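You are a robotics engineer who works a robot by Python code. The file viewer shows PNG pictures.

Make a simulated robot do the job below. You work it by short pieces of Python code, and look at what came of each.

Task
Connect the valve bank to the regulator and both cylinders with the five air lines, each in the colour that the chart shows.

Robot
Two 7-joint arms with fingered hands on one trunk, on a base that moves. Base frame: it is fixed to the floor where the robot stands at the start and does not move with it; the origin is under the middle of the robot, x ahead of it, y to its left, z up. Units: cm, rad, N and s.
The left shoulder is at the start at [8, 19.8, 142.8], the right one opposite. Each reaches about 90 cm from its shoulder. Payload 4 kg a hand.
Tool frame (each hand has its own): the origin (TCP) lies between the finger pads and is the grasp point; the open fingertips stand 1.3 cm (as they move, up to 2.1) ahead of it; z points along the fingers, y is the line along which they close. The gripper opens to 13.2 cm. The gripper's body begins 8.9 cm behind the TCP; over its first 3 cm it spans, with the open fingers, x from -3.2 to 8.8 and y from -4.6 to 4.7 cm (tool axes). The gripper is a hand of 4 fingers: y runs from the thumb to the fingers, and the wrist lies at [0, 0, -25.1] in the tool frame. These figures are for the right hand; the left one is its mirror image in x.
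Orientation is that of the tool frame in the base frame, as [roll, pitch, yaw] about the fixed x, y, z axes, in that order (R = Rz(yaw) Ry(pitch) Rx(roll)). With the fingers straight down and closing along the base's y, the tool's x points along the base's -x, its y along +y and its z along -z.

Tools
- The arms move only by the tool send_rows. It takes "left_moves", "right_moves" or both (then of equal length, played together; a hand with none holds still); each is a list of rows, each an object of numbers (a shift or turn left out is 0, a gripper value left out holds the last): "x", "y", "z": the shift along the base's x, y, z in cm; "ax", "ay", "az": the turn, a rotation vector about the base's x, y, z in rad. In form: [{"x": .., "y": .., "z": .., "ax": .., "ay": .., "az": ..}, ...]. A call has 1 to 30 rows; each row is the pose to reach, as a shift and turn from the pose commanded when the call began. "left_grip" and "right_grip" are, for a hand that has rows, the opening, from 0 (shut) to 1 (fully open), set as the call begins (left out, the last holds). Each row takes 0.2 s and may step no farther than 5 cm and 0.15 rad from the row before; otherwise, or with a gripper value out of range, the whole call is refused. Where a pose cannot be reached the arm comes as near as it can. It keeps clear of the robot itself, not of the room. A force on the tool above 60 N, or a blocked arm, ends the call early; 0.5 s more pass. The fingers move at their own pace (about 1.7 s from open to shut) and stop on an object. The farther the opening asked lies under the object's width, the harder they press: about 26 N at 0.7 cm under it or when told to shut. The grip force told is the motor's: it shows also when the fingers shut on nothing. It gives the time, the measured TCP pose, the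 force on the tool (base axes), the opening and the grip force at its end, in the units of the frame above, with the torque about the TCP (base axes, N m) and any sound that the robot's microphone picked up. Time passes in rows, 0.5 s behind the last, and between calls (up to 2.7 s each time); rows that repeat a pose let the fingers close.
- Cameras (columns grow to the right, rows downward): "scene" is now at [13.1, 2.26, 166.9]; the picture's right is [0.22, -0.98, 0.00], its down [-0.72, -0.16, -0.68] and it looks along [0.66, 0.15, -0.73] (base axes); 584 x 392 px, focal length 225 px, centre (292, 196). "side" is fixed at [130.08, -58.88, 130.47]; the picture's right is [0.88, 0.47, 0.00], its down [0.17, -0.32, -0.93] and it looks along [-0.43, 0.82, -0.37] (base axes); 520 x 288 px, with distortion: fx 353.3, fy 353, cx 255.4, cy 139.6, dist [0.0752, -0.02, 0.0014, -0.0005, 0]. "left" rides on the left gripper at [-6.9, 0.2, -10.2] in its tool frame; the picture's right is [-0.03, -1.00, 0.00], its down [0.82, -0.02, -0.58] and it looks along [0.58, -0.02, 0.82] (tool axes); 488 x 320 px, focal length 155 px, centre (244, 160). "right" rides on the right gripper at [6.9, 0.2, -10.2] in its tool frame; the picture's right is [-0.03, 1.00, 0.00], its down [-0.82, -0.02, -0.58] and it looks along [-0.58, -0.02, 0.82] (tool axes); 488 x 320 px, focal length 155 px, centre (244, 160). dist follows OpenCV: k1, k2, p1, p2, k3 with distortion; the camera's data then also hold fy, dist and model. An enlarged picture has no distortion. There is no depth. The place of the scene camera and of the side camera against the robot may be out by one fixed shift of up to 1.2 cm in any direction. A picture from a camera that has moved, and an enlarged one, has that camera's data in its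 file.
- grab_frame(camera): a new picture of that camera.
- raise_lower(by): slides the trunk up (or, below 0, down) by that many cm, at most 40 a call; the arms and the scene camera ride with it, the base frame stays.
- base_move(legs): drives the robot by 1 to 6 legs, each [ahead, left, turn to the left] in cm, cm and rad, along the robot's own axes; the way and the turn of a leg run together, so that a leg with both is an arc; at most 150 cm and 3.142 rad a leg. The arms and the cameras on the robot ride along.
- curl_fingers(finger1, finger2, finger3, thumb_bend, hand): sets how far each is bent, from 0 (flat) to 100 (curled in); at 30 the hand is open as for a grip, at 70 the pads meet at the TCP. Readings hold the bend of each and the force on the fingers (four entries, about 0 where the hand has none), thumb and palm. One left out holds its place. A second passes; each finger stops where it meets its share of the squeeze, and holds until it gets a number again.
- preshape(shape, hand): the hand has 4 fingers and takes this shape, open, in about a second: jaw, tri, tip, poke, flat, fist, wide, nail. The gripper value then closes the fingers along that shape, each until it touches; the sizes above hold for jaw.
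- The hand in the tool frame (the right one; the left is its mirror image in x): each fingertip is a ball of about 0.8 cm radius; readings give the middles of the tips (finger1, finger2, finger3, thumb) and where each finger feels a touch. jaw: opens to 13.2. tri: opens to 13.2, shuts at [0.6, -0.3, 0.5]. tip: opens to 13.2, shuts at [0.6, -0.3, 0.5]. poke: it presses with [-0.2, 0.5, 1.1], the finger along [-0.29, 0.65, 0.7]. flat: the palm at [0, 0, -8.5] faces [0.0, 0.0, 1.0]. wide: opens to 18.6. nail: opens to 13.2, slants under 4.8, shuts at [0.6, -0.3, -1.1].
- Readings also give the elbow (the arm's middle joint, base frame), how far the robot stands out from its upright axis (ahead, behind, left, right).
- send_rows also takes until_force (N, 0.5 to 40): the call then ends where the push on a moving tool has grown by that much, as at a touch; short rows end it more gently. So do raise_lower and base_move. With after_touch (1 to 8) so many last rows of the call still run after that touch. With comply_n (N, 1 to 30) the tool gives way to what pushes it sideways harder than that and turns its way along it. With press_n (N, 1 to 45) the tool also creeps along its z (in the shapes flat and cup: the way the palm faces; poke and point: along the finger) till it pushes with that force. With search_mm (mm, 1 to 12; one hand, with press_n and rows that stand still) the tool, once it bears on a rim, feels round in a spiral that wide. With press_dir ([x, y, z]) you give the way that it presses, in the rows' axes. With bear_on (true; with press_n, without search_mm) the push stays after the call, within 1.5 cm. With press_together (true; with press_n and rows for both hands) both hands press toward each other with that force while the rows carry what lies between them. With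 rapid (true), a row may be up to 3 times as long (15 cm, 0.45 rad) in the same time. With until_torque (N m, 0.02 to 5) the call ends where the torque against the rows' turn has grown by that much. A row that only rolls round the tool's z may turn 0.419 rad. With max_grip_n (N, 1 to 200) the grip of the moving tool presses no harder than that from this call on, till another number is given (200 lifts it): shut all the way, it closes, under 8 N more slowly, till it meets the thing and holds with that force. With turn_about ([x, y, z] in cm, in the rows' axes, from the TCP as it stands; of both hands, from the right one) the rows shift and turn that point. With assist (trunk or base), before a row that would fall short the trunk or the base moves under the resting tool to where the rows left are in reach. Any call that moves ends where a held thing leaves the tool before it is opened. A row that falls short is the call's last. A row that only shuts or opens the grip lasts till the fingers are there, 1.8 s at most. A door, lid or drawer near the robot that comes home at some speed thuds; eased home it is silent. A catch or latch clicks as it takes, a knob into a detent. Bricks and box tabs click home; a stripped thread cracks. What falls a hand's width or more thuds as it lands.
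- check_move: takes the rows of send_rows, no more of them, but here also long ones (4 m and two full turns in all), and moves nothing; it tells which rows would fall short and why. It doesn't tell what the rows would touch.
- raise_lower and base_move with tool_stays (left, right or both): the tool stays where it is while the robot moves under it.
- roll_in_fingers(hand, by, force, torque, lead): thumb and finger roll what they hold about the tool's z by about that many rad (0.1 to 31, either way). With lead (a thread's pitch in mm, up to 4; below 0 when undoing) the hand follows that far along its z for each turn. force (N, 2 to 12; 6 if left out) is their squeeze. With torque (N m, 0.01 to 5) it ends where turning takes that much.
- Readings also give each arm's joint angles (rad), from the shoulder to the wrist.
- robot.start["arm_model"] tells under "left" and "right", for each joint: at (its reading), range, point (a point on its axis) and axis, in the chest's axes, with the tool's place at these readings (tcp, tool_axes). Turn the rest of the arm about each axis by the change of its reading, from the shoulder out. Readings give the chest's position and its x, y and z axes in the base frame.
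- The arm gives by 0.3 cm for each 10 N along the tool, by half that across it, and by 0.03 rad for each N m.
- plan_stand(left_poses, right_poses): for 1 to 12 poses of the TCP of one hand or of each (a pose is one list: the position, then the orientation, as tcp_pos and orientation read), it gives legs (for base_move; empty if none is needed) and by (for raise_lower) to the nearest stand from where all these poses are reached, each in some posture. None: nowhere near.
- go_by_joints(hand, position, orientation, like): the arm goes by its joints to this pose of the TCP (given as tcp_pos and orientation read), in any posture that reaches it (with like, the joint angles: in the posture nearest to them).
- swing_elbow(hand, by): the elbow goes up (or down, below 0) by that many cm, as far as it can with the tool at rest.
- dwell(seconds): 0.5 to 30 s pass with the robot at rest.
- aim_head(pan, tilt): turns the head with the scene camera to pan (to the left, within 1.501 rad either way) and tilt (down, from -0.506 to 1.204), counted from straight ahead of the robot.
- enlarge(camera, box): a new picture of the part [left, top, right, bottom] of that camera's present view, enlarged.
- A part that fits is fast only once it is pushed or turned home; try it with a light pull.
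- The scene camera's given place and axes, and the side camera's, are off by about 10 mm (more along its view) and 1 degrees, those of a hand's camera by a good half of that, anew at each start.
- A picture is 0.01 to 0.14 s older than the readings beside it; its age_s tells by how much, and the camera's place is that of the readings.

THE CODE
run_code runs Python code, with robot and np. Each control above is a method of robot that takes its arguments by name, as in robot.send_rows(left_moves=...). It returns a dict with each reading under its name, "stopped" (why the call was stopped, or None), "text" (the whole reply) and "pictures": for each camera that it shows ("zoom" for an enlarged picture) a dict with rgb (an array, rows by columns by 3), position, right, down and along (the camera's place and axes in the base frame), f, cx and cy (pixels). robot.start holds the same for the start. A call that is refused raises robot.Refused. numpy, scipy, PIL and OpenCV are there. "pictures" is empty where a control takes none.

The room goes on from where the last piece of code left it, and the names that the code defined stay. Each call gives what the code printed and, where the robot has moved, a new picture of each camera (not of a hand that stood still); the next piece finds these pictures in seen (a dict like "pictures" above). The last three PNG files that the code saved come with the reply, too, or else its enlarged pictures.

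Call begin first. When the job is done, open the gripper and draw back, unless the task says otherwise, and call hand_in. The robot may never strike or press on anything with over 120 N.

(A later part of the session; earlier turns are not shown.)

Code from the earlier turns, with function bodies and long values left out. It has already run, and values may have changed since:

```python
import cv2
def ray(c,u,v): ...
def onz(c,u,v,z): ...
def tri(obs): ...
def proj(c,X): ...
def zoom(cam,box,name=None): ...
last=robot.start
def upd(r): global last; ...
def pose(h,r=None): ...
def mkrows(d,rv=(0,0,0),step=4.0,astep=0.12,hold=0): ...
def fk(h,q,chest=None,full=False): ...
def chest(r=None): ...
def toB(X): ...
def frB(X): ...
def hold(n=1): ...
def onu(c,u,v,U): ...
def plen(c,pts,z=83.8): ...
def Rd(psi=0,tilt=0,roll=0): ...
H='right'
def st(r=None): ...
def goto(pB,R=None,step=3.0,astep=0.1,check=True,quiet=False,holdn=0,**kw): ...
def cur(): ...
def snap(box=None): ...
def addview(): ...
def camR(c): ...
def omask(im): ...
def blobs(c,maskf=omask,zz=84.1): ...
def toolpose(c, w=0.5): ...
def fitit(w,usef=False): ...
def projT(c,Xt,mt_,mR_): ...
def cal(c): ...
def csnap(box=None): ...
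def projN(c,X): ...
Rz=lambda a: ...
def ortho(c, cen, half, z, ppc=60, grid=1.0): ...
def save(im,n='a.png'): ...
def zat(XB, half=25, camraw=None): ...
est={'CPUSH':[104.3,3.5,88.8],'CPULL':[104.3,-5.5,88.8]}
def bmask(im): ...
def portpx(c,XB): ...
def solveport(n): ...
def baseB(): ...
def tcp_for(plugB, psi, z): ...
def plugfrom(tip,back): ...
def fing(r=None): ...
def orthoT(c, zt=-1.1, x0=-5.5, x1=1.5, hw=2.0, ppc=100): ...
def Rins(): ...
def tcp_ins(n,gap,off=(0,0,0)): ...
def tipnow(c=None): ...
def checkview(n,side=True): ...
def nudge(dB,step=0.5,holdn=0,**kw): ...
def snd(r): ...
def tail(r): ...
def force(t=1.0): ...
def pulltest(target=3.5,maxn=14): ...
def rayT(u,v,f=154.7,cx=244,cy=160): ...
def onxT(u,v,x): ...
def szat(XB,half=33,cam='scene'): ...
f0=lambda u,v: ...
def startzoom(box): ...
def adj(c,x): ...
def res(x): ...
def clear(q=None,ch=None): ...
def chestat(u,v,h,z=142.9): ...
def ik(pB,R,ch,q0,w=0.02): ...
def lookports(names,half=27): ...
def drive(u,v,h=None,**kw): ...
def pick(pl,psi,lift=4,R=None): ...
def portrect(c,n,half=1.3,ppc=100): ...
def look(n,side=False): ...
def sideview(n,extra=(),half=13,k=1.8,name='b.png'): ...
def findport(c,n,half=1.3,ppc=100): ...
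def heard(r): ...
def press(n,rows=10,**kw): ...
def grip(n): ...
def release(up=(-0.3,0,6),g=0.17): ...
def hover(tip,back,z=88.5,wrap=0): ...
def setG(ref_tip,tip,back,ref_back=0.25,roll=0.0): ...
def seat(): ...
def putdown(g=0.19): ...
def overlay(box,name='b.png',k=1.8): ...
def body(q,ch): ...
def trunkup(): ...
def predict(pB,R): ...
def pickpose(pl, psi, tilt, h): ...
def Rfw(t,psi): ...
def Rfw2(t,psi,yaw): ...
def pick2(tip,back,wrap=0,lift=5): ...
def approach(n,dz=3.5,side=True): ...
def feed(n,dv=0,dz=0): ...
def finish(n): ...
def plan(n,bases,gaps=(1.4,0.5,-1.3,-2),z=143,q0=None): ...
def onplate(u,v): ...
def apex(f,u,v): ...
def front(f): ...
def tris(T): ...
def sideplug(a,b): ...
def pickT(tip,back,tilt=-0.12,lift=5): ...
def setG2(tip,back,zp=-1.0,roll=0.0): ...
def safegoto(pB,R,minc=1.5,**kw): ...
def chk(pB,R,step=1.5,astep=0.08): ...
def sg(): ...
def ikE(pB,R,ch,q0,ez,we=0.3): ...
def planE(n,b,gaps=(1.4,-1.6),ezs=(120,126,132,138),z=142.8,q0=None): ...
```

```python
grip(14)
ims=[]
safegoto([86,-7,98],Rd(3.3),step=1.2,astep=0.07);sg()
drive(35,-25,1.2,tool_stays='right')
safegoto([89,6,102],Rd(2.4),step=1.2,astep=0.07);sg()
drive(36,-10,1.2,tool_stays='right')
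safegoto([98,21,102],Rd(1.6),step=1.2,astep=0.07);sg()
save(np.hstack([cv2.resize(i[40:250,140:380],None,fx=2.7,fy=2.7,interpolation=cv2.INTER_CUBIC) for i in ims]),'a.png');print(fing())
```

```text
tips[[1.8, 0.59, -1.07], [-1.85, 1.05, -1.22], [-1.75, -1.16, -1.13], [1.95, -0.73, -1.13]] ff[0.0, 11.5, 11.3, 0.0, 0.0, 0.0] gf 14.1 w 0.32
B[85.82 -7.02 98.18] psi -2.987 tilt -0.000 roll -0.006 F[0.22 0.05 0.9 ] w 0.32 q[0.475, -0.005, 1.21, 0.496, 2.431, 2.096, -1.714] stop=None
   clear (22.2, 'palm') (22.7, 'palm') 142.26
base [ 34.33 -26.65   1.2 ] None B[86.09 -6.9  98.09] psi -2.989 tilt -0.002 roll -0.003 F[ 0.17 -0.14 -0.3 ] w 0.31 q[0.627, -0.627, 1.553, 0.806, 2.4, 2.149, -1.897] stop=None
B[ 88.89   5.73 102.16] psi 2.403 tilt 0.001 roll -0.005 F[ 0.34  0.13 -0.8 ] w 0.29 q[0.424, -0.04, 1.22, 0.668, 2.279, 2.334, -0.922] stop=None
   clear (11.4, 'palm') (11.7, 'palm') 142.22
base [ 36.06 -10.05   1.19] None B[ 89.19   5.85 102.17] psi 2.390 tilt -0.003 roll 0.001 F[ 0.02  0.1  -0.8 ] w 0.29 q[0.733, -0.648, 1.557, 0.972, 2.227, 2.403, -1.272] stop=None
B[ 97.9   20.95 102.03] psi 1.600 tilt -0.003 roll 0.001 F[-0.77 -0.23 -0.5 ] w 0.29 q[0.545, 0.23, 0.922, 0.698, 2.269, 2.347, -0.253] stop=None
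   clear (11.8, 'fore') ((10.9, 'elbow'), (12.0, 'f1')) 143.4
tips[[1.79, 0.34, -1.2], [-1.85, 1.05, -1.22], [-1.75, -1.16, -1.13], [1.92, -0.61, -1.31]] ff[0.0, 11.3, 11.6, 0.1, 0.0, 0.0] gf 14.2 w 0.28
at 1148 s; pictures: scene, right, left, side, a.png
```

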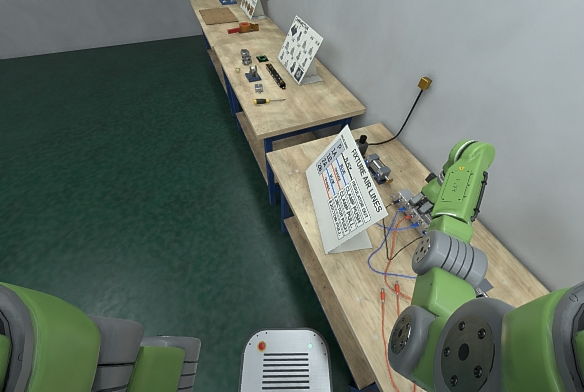

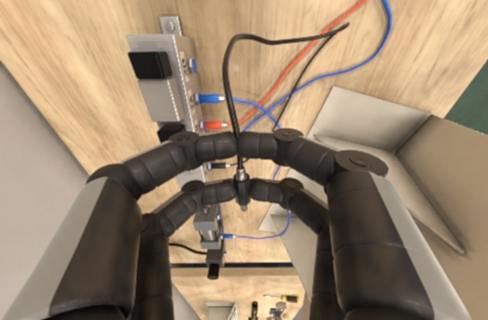

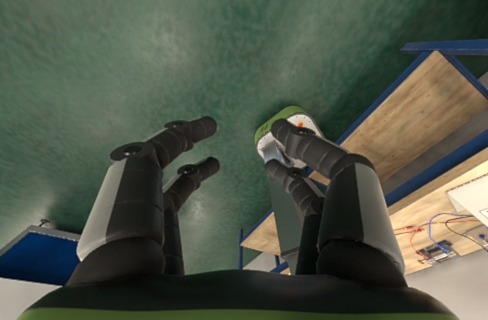

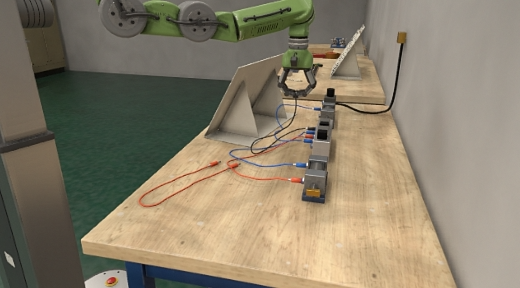

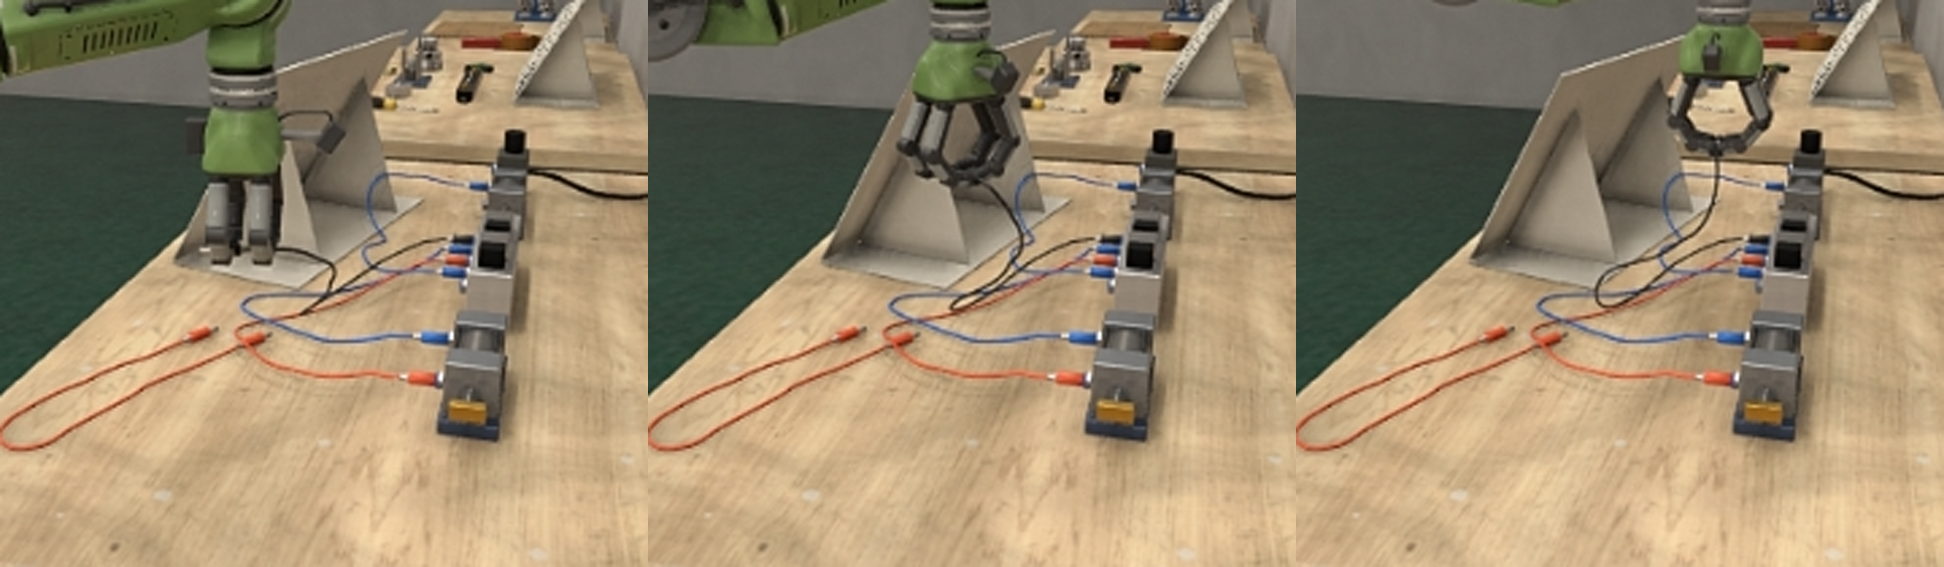

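```python
safegoto([101,25,103],Rd(1.4),step=1.2,astep=0.07)
drive(35.8,12,1.2,tool_stays='right');trunkup()
upd(robot.swing_elbow(hand=H,by=6));print(st(),toB(last['right_elbow']))
b=baseB();zc=last['chest position'][2]
print([(dv,clear(last['right_joint angles'],chestat(b[0],b[1]+dv,b[2],zc))) for dv in range(0,50,6)])
```

```text
B[100.84  25.09 102.76] psi 1.404 tilt -0.006 roll -0.004 F[-0.41 -0.42 -0.1 ] w 0.22 q[0.515, 0.497, 0.789, 0.428, 2.407, 2.122, 0.115] stop=None
   clear (12.9, 'elbow') ((12.2, 'elbow'), (13.3, 'f1')) 143.24
base [35.99 11.32  1.21] None B[100.91  25.   102.91] psi 1.402 tilt -0.004 roll -0.005 F[-0.37  0.6  -0.6 ] w 0.22 q[0.918, -0.122, 1.567, 0.243, 2.433, 2.077, -0.246] stop=None
chest z 143.23
B[100.89  25.02 103.2 ] psi 1.402 tilt -0.004 roll -0.005 F[0.41 0.01 1.  ] w 0.22 q[0.918, -0.122, 1.599, 0.202, 2.44, 2.065, -0.239] stop=None [ 71.06  16.37 128.94]
[(0, (10.5, 'elbow')), (6, (10.3, 'elbow')), (12, (10.3, 'elbow')), (18, (9.2, 'f1')), (24, (7.9, 'f1')), (30, (6.6, 'f1')), (36, (5.4, 'f1')), (42, (7.0, 'f1')), (48, (9.6, 'cam'))]
at 1160 s; pictures: scene, right, left, side
```

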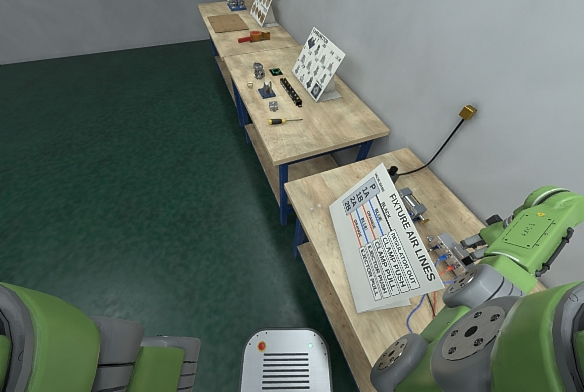

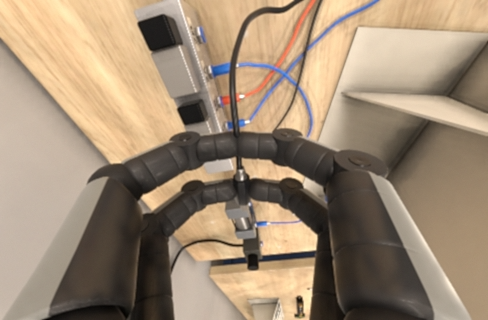

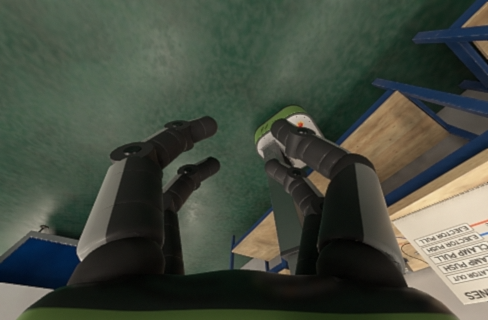

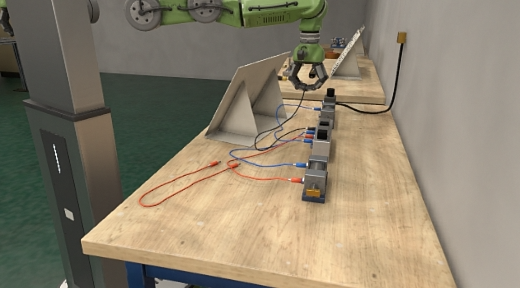

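```python
ims=[]
drive(35.9,31,1.2,until_force=5);sg();print(clear(),fing())
drive(35.9,46,1.2,until_force=5);sg();print(clear(),fing())
save(np.hstack([cv2.resize(i[30:190,200:360],None,fx=5,fy=5,interpolation=cv2.INTER_CUBIC) for i in ims]),'a.png')
```

```text
base [35.72 30.22  1.2 ] None B[100.78  43.36 103.25] psi 1.390 tilt -0.004 roll -0.005 F[-0.75 -0.13  0.4 ] w 0.22 q[0.918, -0.12, 1.597, 0.202, 2.44, 2.065, -0.239] stop=None
(8.6, 'f1') tips[[1.8, 0.33, -1.26], [-1.85, 1.05, -1.22], [-1.75, -1.16, -1.13], [1.92, -0.61, -1.31]] ff[0.0, 11.2, 11.8, 0.0, 0.2, 0.0] gf 14.1 w 0.22
base [35.37 45.8   1.21] None B[101.03  59.31 103.26] psi 1.400 tilt -0.001 roll -0.006 F[ 0.72 -0.89 -0.9 ] w 0.22 q[0.918, -0.119, 1.595, 0.202, 2.44, 2.063, -0.239] stop=None
(5.4, 'f1') tips[[1.8, 0.33, -1.26], [-1.85, 1.05, -1.22], [-1.75, -1.16, -1.13], [1.92, -0.61, -1.31]] ff[0.1, 11.3, 11.6, 0.0, 0.1, 0.1] gf 13.7 w 0.22
at 1173 s; pictures: scene, right, left, side, a.png
```

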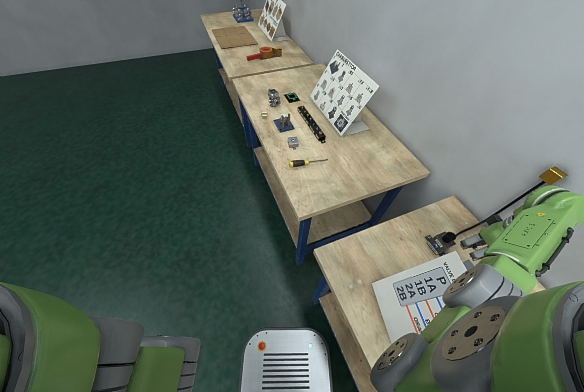

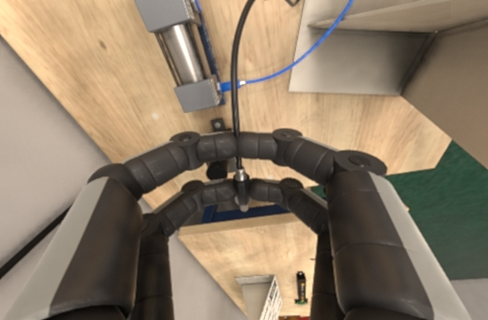

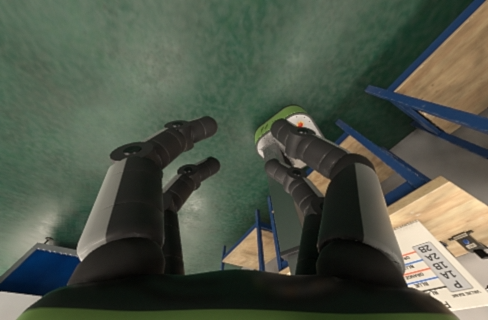

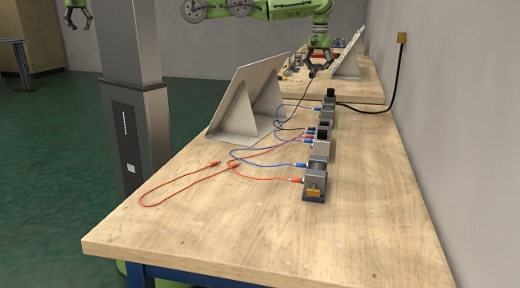

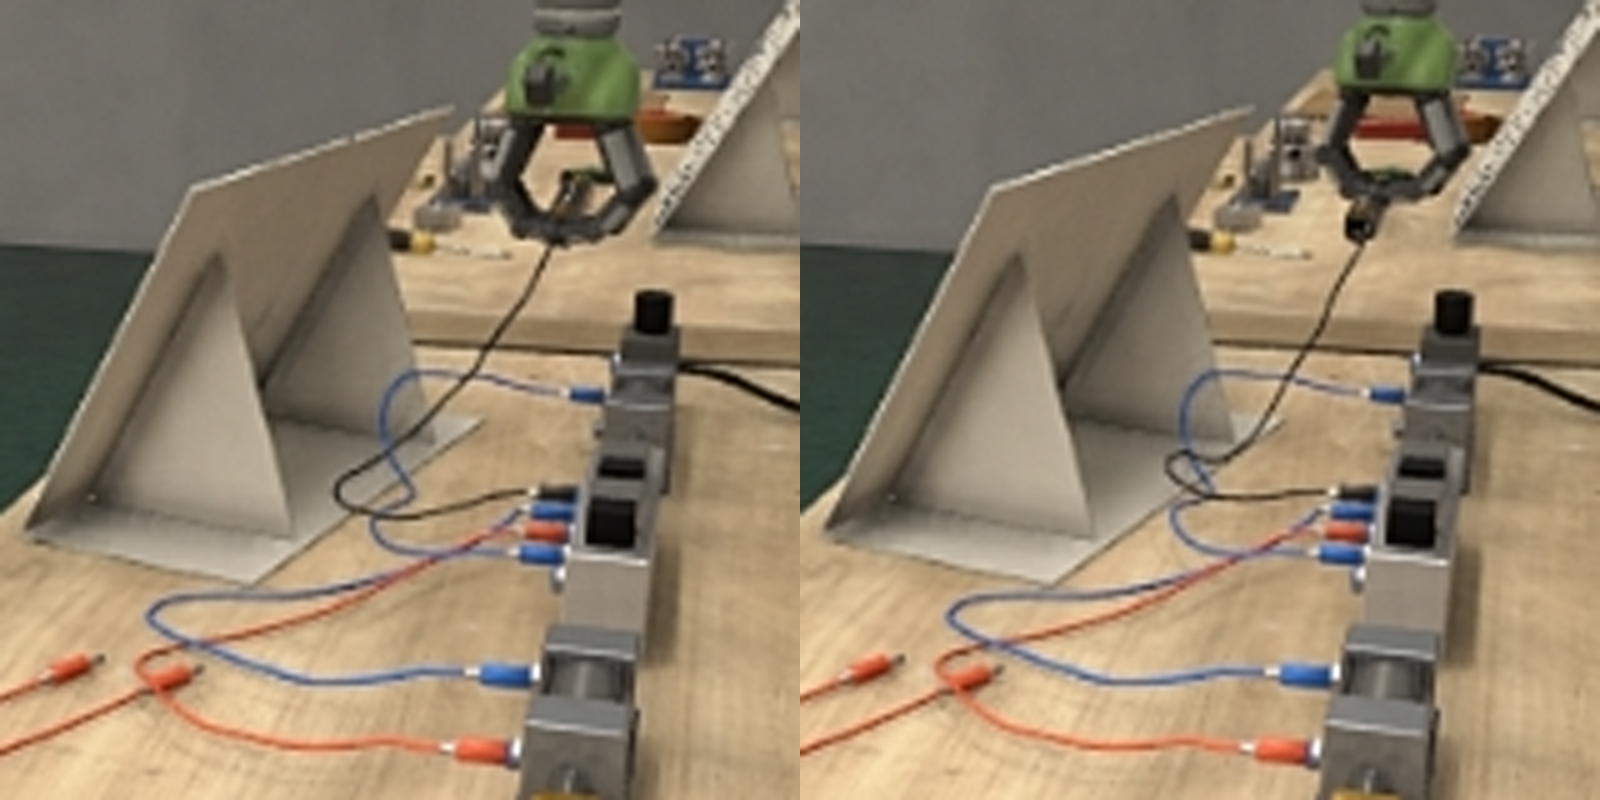

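```python
drive(35.6,56,1.2,until_force=5);print(clear(),fing())
drive(35.4,78,1.2,tool_stays='right');print(clear());trunkup()
safegoto([98.5,69,101],Rd(0.3),step=1.0,astep=0.07);print(fing())
upd(robot.dwell(seconds=0.5))
c=csnap([199,150,289,235]);save(orthoT(c,-1.0,x0=-6.5),'c.png')
z=zoom('side',[250,50,350,130]);save(cv2.resize(z['rgb'],None,fx=2,fy=2,interpolation=cv2.INTER_CUBIC),'b.png')
```

```text
base [35.81 56.42  1.2 ] None B[101.35  68.98 103.16] psi 1.388 tilt -0.005 roll -0.006 F[-0.76  0.28 -0.3 ] w 0.22 q[0.918, -0.119, 1.595, 0.202, 2.44, 2.063, -0.239] stop=None
(8.4, 'f1') tips[[1.8, 0.33, -1.26], [-1.85, 1.05, -1.22], [-1.75, -1.16, -1.13], [1.92, -0.61, -1.31]] ff[0.1, 11.3, 11.7, 0.0, 0.0, 0.1] gf 13.4 w 0.22
base [35.59 77.46  1.2 ] None B[101.6   68.81 103.56] psi 1.391 tilt -0.004 roll -0.007 F[ 0.22 -0.36 -0.4 ] w 0.22 q[1.4, -0.145, 1.634, 0.188, 2.445, 2.059, -0.716] stop=None
(8.3, 'f1')
chest z 143.34
B[ 98.4   68.84 101.19] psi 0.299 tilt -0.002 roll 0.004 F[ 1.04  0.07 -0.1 ] w 0.22 q[1.414, -0.309, 1.504, 0.6, 2.332, 2.258, 0.243] stop=None
   clear (4.5, 'cam') (4.0, 'cam') 141.71
tips[[1.82, 0.48, -1.15], [-1.85, 1.05, -1.22], [-1.75, -1.16, -1.13], [1.92, -0.61, -1.31]] ff[0.1, 11.3, 11.7, 0.0, 0.0, 0.0] gf 13.7 w 0.22
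at 1186 s; pictures: scene, right, left, side, c.png, b.png
```

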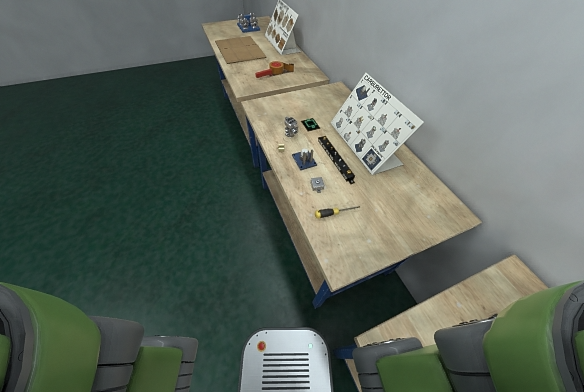

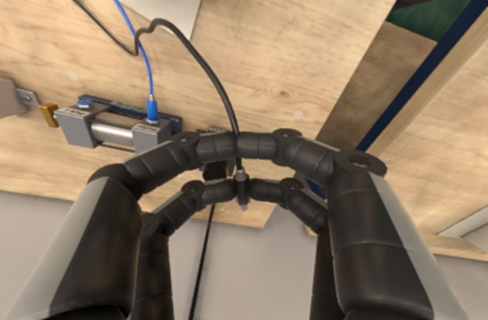

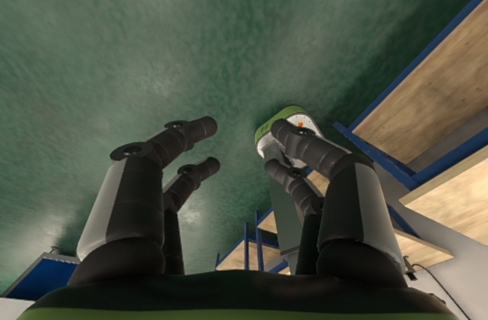

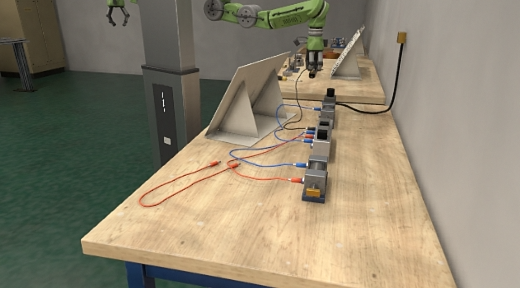

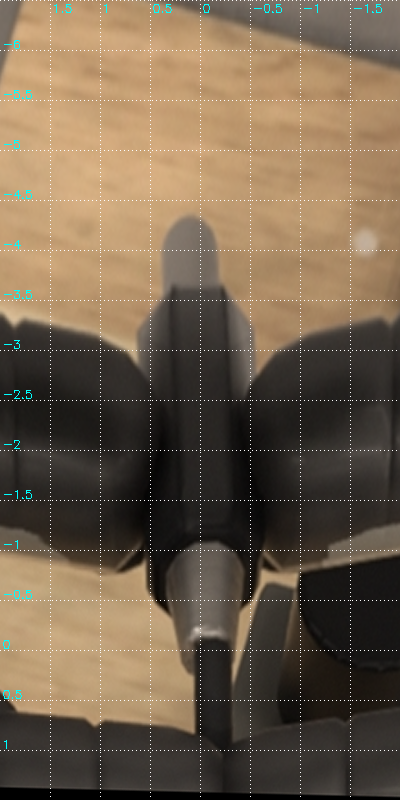

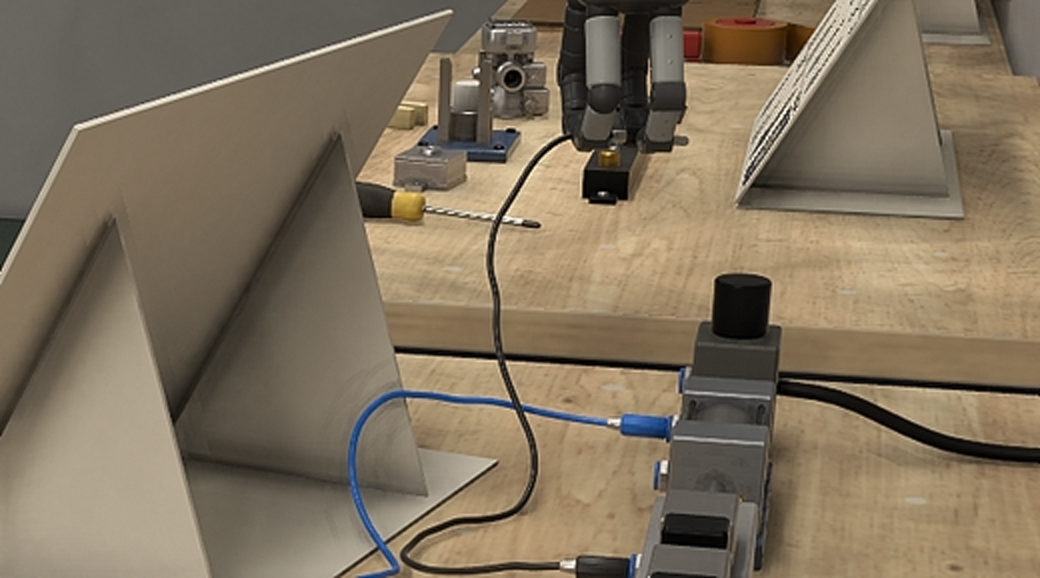

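```python
setG2((-4.35,0.1),(-0.09,-0.08),-1.0,roll=0.0)
planE('REG',tuple(baseB()),ezs=(120,126))
print(predict(tcp_ins('REG',1.6,(0,1,8)),Rins()),predict(tcp_ins('REG',1.6,(0,0,3.5)),Rins()),predict(tcp_ins('REG',1.4),Rins()))
```

```text
{'tip': array([-4.44,  0.09, -0.75]), 'yaw': 0.036499118043802015, 'pitch': -0.09544304945125444, 'roll': 0.0} s 2.625698197582092
REG (np.float64(35.589389068854395), np.float64(77.46038333048519), np.float64(1.198))
    1.4 ["e0.00 el120 (3.3, 'fore')", "e0.00 el124 (3.4, 'fore')"] [ 1.46 -0.34  1.55  0.06  2.77  1.39  0.93]
    -1.6 ["e0.00 el120 (4.1, 'fore')", "e0.00 el124 (4.3, 'fore')"] [ 1.44 -0.18  1.4   0.06  2.76  1.41  0.94]
((4.5, 'palm'), 0.0) ((4.1, 'wrist'), 0.0) ((3.4, 'fore'), 0.0)
at 1186 s; pictures: none, as the robot has not moved
```

```python
safegoto(tcp_ins('REG',1.5,(0,0.7,7)),Rins(),step=0.8,astep=0.06,until_force=4)
safegoto(tcp_ins('REG',1.5,(0,0,3)),Rins(),step=0.6,until_force=4)
safegoto(tcp_ins('REG',1.4),Rins(),step=0.4,until_force=3)
e=look('REG');sideview('REG',[(tipnow(),(255,255,0))],half=12)
c=csnap([199,150,289,235]);save(orthoT(c,-1.0,x0=-6.5),'c.png')
```

```text
B[97.31 68.13 93.66] psi -0.023 tilt 0.101 roll -0.007 F[-0.06 -0.7  -0.1 ] w 0.22 q[1.447, -0.421, 1.283, 0.827, 2.529, 1.939, 0.714] stop=None
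   clear (4.6, 'palm') (4.5, 'palm') 142.15
B[97.25 67.24 90.05] psi -0.023 tilt 0.096 roll -0.001 F[ 0.59 -0.55  0.6 ] w 0.22 q[1.473, -0.365, 1.175, 0.799, 2.587, 1.834, 0.738] stop=None
   clear (4.1, 'fore') (3.8, 'wrist') 142.15
B[97.31 66.94 86.74] psi -0.023 tilt 0.096 roll -0.003 F[-0.82 -0.43 -0.3 ] w 0.22 q[1.477, -0.309, 1.073, 0.77, 2.634, 1.733, 0.778] stop=None
   clear (3.3, 'fore') ((2.7, 'fore'), (2.8, 'fore')) 143.21
port seen [103.12  67.28  88.  ] q 0.89 tip [101.71  66.96  87.94] gap 1.41 err v -0.31 z -0.06 (2.8, 'fore')
port px [581.2  258.67] px per cm u,v,z [[50.0, 3.3], [4.1, -12.9], [3.3, -47.8]]
at 1196 s; pictures: scene, right, side, a.png, b.png, c.png
```

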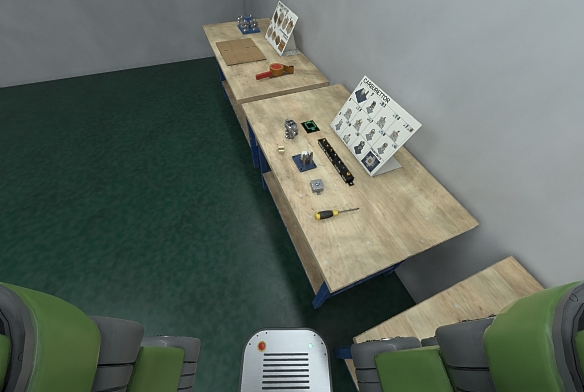

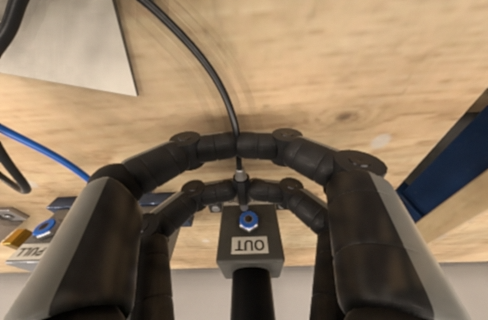

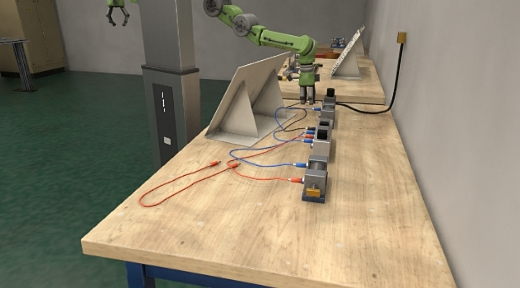

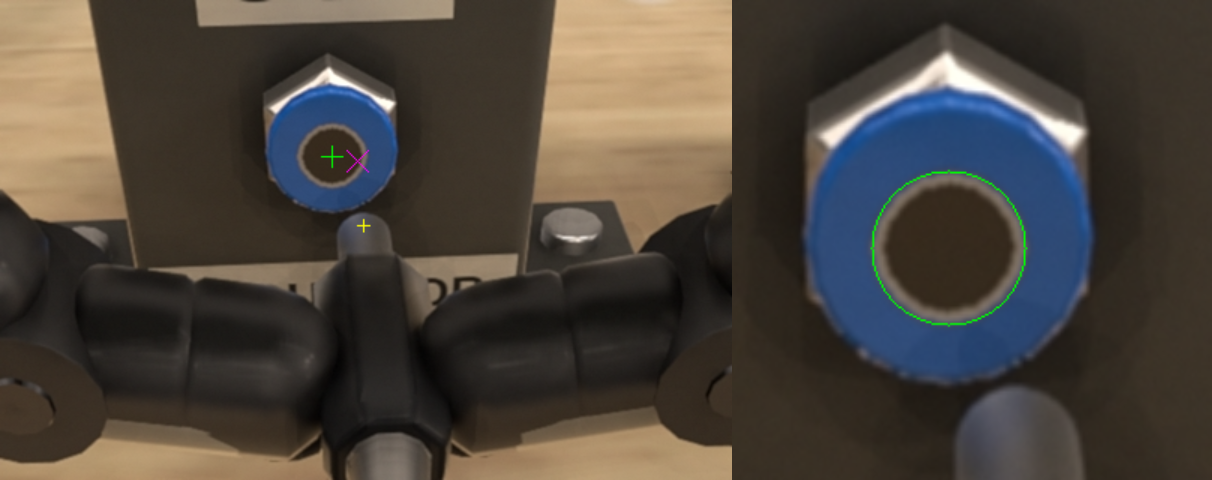

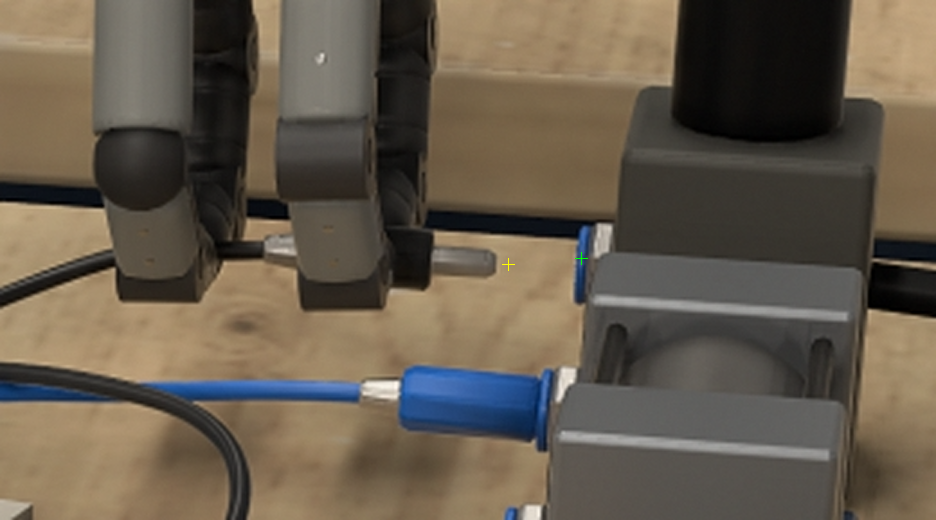

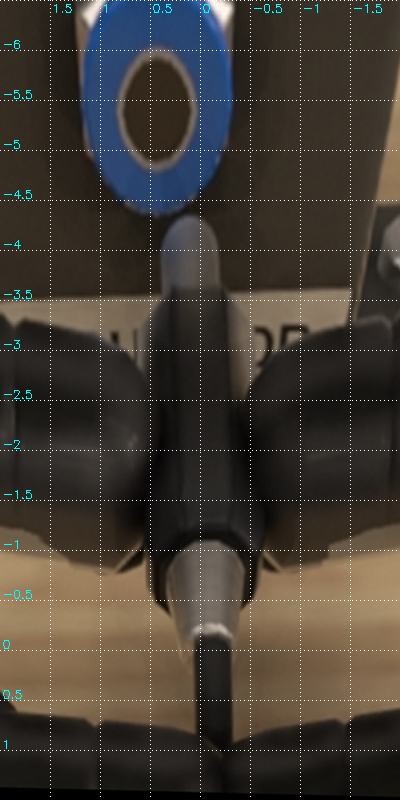

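```python
nudge([1.25,0.32,-0.02],step=0.15,until_force=3)
e=look('REG');sideview('REG',[(tipnow(),(255,255,0))],half=8)
```

```text
B[98.52 67.35 86.71] psi -0.023 tilt 0.098 roll -0.003 F[-0.64  0.35  0.1 ] w 0.22 q[1.461, -0.276, 1.164, 0.55, 2.686, 1.604, 0.848] stop=None
port seen [103.12  67.31  88.11] q 0.88 tip [102.9   67.32  88.01] gap 0.22 err v 0.00 z -0.11 (3.3, 'fore')
port px [613.8  258.18] px per cm u,v,z [[64.9, 4.3], [5.3, -16.8], [4.3, -62.1]]
at 1199 s; pictures: scene, right, side, a.png, b.png
```

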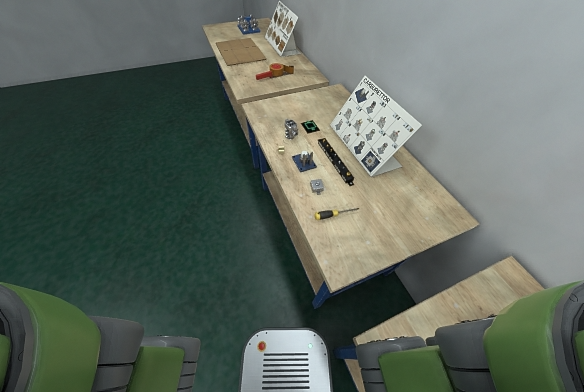

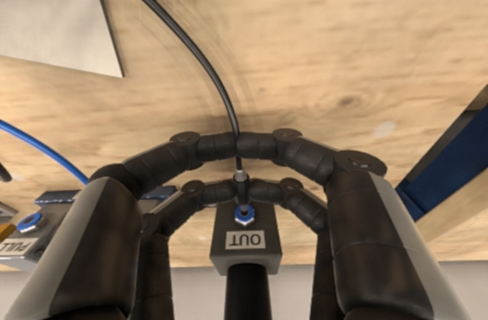

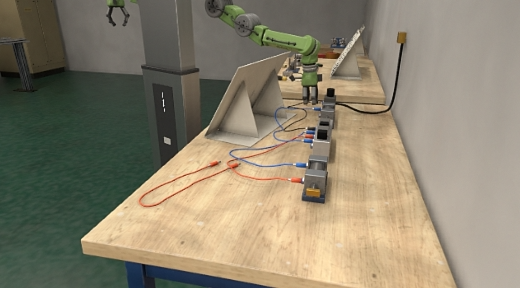

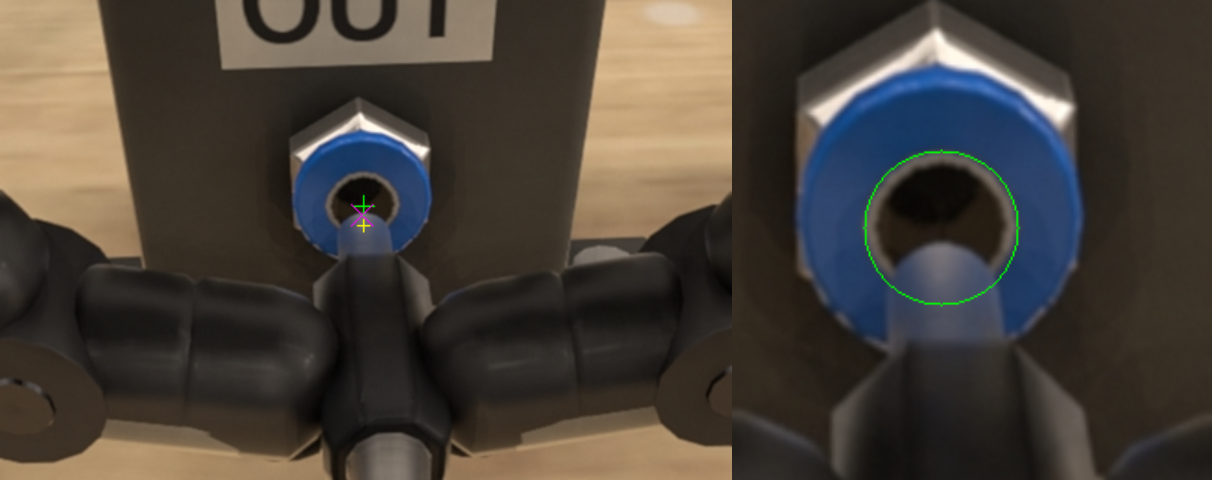

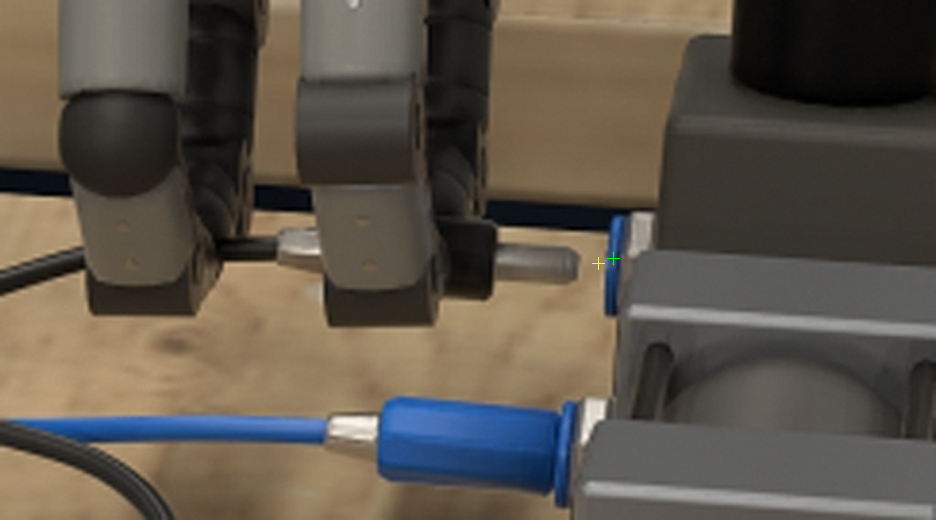

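```python
est['REG']=np.array([103.33,67.31,87.98])
nudge([0.3,0,0],step=0.1,until_force=3)
d=feed('REG',0.0,0.0);print(d,clear());sideview('REG',[(tipnow(),(255,255,0))],half=8)
```

```text
B[99.04 67.35 86.84] psi -0.023 tilt 0.096 roll -0.003 F[ 0.55  0.18 -0.3 ] w 0.22 q[1.457, -0.257, 1.154, 0.541, 2.686, 1.604, 0.85] stop=None
B[99.56 67.23 86.72] psi -0.023 tilt 0.098 roll -0.003 F[0.41 1.34 0.5 ] w 0.23 q[1.456, -0.232, 1.136, 0.532, 2.688, 1.602, 0.853] stop=stopped in row 8 (right hand): the force on the tool changed by as much as was asked; the commanded pose now lies on the row's line, as far along as the tool got
port seen [103.33  67.23  87.92] q 0.67 tip [103.9   67.22  87.94] gap -0.57 err v -0.01 z 0.02 (3.6, 'fore')
F [ 1.36  0.52 -0.14]
0.5713933781722176 (3.6, 'fore')
port px [614.08 257.29] px per cm u,v,z [[64.8, 4.3], [5.2, -16.8], [4.4, -62.0]]
at 1202 s; pictures: scene, right, side, a.png, b.png
```

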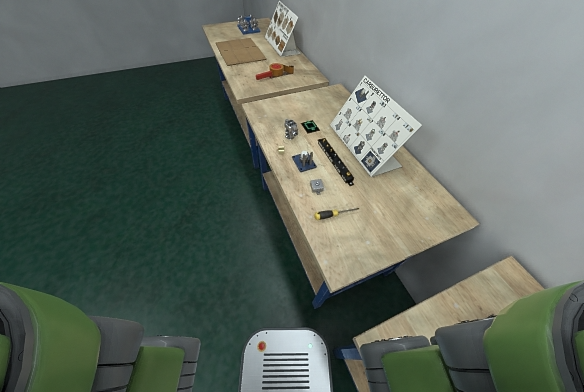

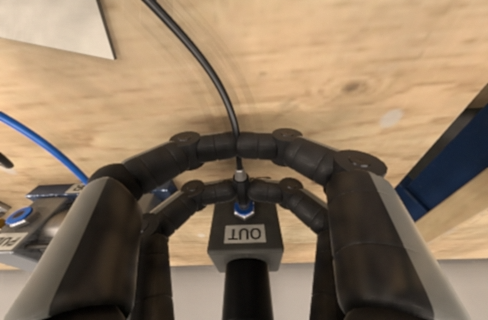

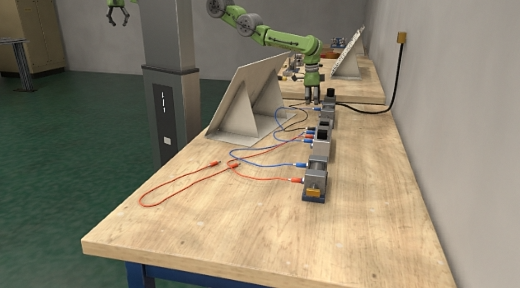

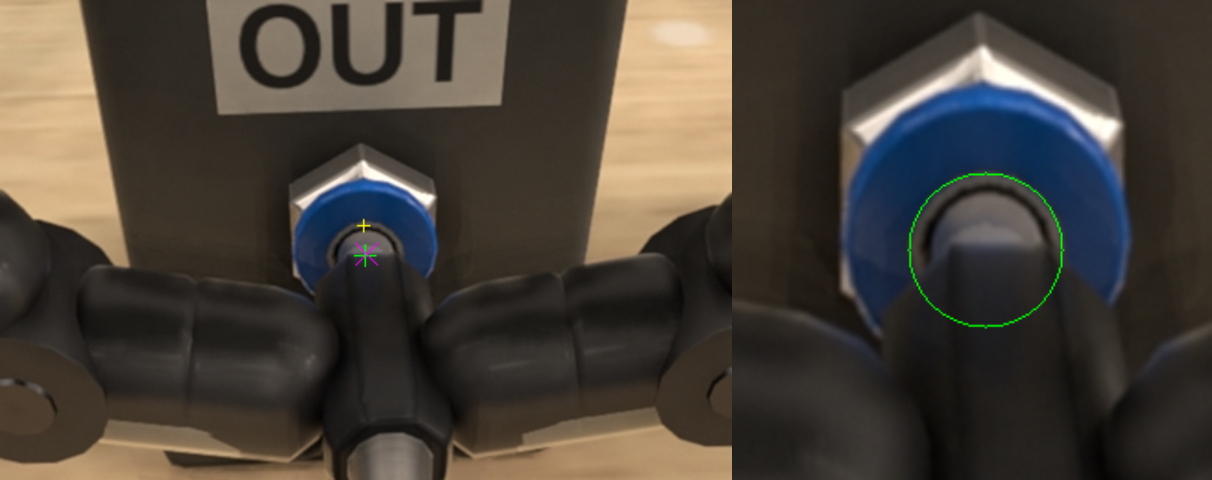

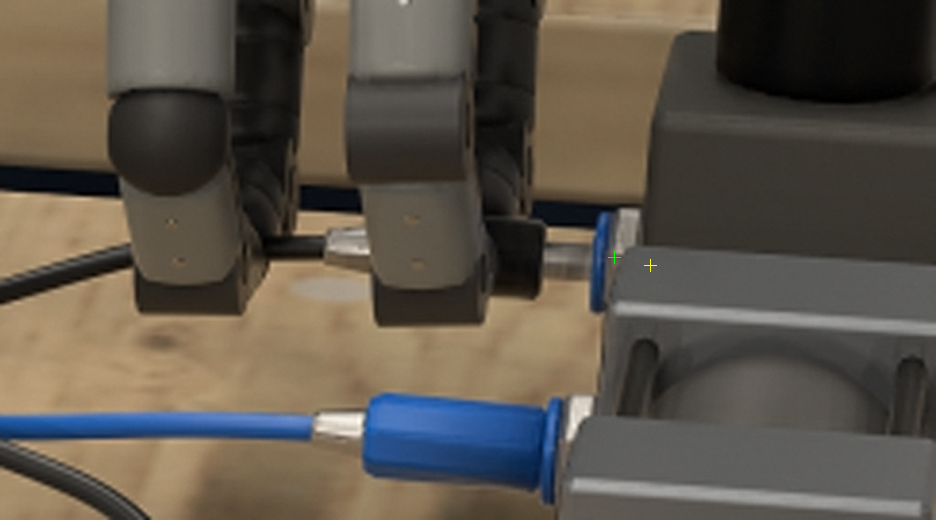

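```python
ok=finish('REG');print(ok)
```

```text
tips[[1.82, 0.48, -1.15], [-1.85, 1.05, -1.22], [-1.75, -1.16, -1.13], [1.86, -0.51, -1.13]] ff[0.1, 13.5, 14.2, 0.1, 0.0, 0.1] gf 16.1 w 0.15
press 8 B[99.68 67.27 86.68] psi -0.024 tilt 0.098 roll 0.001 F[-7.8  -0.45 -0.2 ] w 0.15 q[1.454, -0.204, 1.117, 0.52, 2.69, 1.6, 0.859] stop=None [] tip [104.03  67.26  87.86]
tips[[1.78, 0.14, -1.19], [-1.76, 1.0, -1.26], [-1.75, -1.16, -1.13], [1.8, -0.56, -1.26]] ff[0.0, 20.7, 21.2, 0.1, 0.0, 0.0] gf 23.8 w 0.06
press 18 B[100.44  67.28  86.68] psi -0.026 tilt 0.098 roll 0.002 F[-19.31  -0.04   3.1 ] w 0.06 q[1.447, -0.152, 1.079, 0.497, 2.693, 1.592, 0.867] stop=None ['heard: snap'] tip [104.79  67.26  87.86]
snap True (3.7, 'fore')
pull [(0.02, -14.7), (-0.01, -8.1), (-0.04, -3.6), (-0.04, -2.1), (-0.05, -0.7), (-0.09, 1.8), (-0.1, 4.1)] [ 4.09  0.55 -0.14]
B[100.34  67.31  86.83] psi -0.021 tilt 0.097 roll -0.002 F[1.99 0.16 0.  ] w 0.04 q[1.449, -0.183, 1.101, 0.517, 2.686, 1.6, 0.86] stop=None
B[100.32  67.33  86.84] psi -0.021 tilt 0.098 roll -0.002 F[ 0.51 -0.02 -0.2 ] w 2.27 q[1.449, -0.185, 1.103, 0.518, 2.688, 1.6, 0.86] stop=None tips[[1.78, 1.92, -1.13], [-1.72, 1.92, -1.07], [-1.79, -1.88, -1.11], [1.85, -1.93, -0.96]] ff[0.1, 0.0, 0.1, 0.1, 0.1, 0.1] gf 0.1 w 2.27
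B[100.13  67.24  92.37] psi -0.021 tilt 0.098 roll -0.002 F[-0.5  -0.81  1.2 ] w 2.27 q[1.452, -0.264, 1.262, 0.569, 2.613, 1.773, 0.787] stop=None
(5.2, 'cam')
port px [553.49 258.96] px per cm u,v,z [[37.4, 2.5], [3.0, -9.7], [2.5, -35.8]]
True
at 1217 s; pictures: scene, right, side, b.png
```

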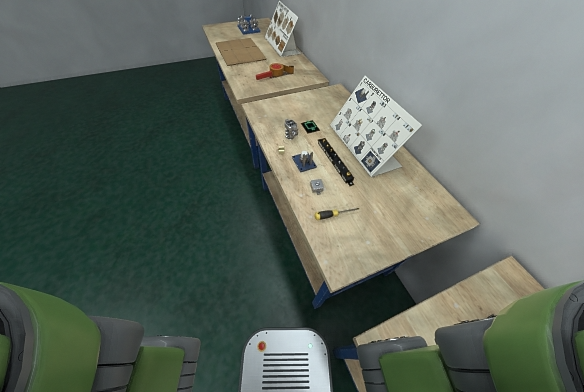

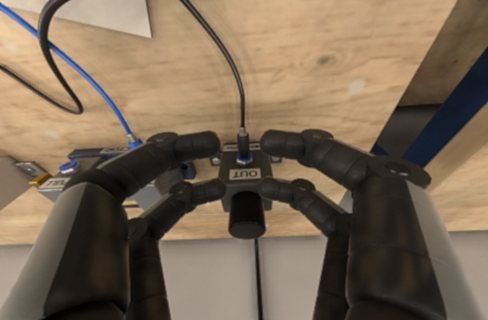

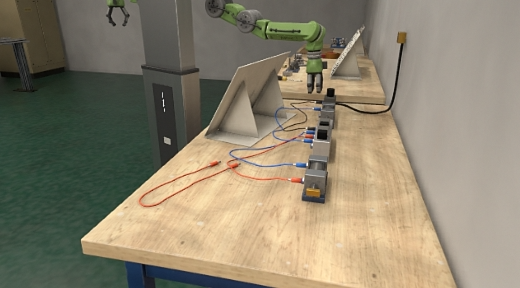

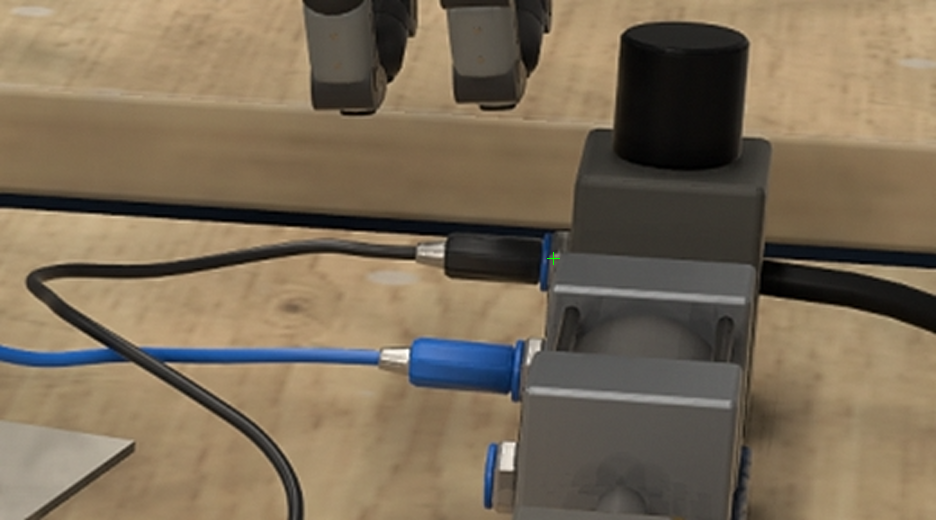

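```python
safegoto([100.5,69,100],Rd(0,0.05),step=1.2)
safegoto([102.5,69,107],Rd(0,0),step=1.2)
drive(35.5,62,1.2,tool_stays='right');trunkup();upd(robot.swing_elbow(hand=H,by=6))
b=baseB();zc=last['chest position'][2]
cl=[(dv,clear(last['right_joint angles'],chestat(b[0],b[1]+dv,b[2],zc))) for dv in range(0,-66,-6)];print(cl)
assert min(c_[1][0] for c_ in cl)>4
drive(35.5,41,1.2)
upd(robot.dwell(seconds=0.5))
c=robot.grab_frame(camera='right')['pictures']['right']
c=csnap([124,0,364,160]);save(ortho(c,np.array([96,48]),14,85,30,grid=2),'a.png')
```

```text
B[100.63  69.05  99.9 ] psi 0.003 tilt 0.048 roll 0.006 F[-0.42  0.41  0.  ] w 2.27 q[1.407, -0.264, 1.447, 0.536, 2.464, 2.059, 0.668] stop=None
   clear (6.8, 'cam') (6.6, 'cam') 143.3
B[102.79  69.   107.03] psi -0.004 tilt -0.001 roll -0.003 F[0.43 0.1  0.1 ] w 2.27 q[1.388, -0.063, 1.513, 0.368, 2.304, 2.292, 0.548] stop=None
   clear (9.7, 'cam') (9.6, 'cam') 143.24
base [35.67 62.32  1.2 ] None B[102.76  69.47 106.93] psi -0.000 tilt -0.000 roll -0.005 F[ 0.03 -0.31 -0.4 ] w 2.27 q[1.056, -0.075, 1.459, 0.469, 2.258, 2.358, 0.834] stop=None
chest z 143.25
[(0, (9.8, 'cam')), (-6, (6.7, 'cam')), (-12, (6.9, 'cam')), (-18, (8.0, 'cam')), (-24, (9.2, 'cam')), (-30, (10.5, 'cam')), (-36, (11.7, 'cam')), (-42, (12.5, 'elbow')), (-48, (12.7, 'elbow')), (-54, (14.4, 'elbow')), (-60, (17.5, 'elbow'))]
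base [35.43 41.32  1.2 ] None B[102.64  48.71 107.14] psi 0.002 tilt 0.002 roll -0.008 F[ 0.1  -0.02  0.4 ] w 2.27 q[1.056, -0.077, 1.623, 0.229, 2.351, 2.218, 0.927] stop=None
at 1228 s; pictures: scene, right, left, side, a.png
```

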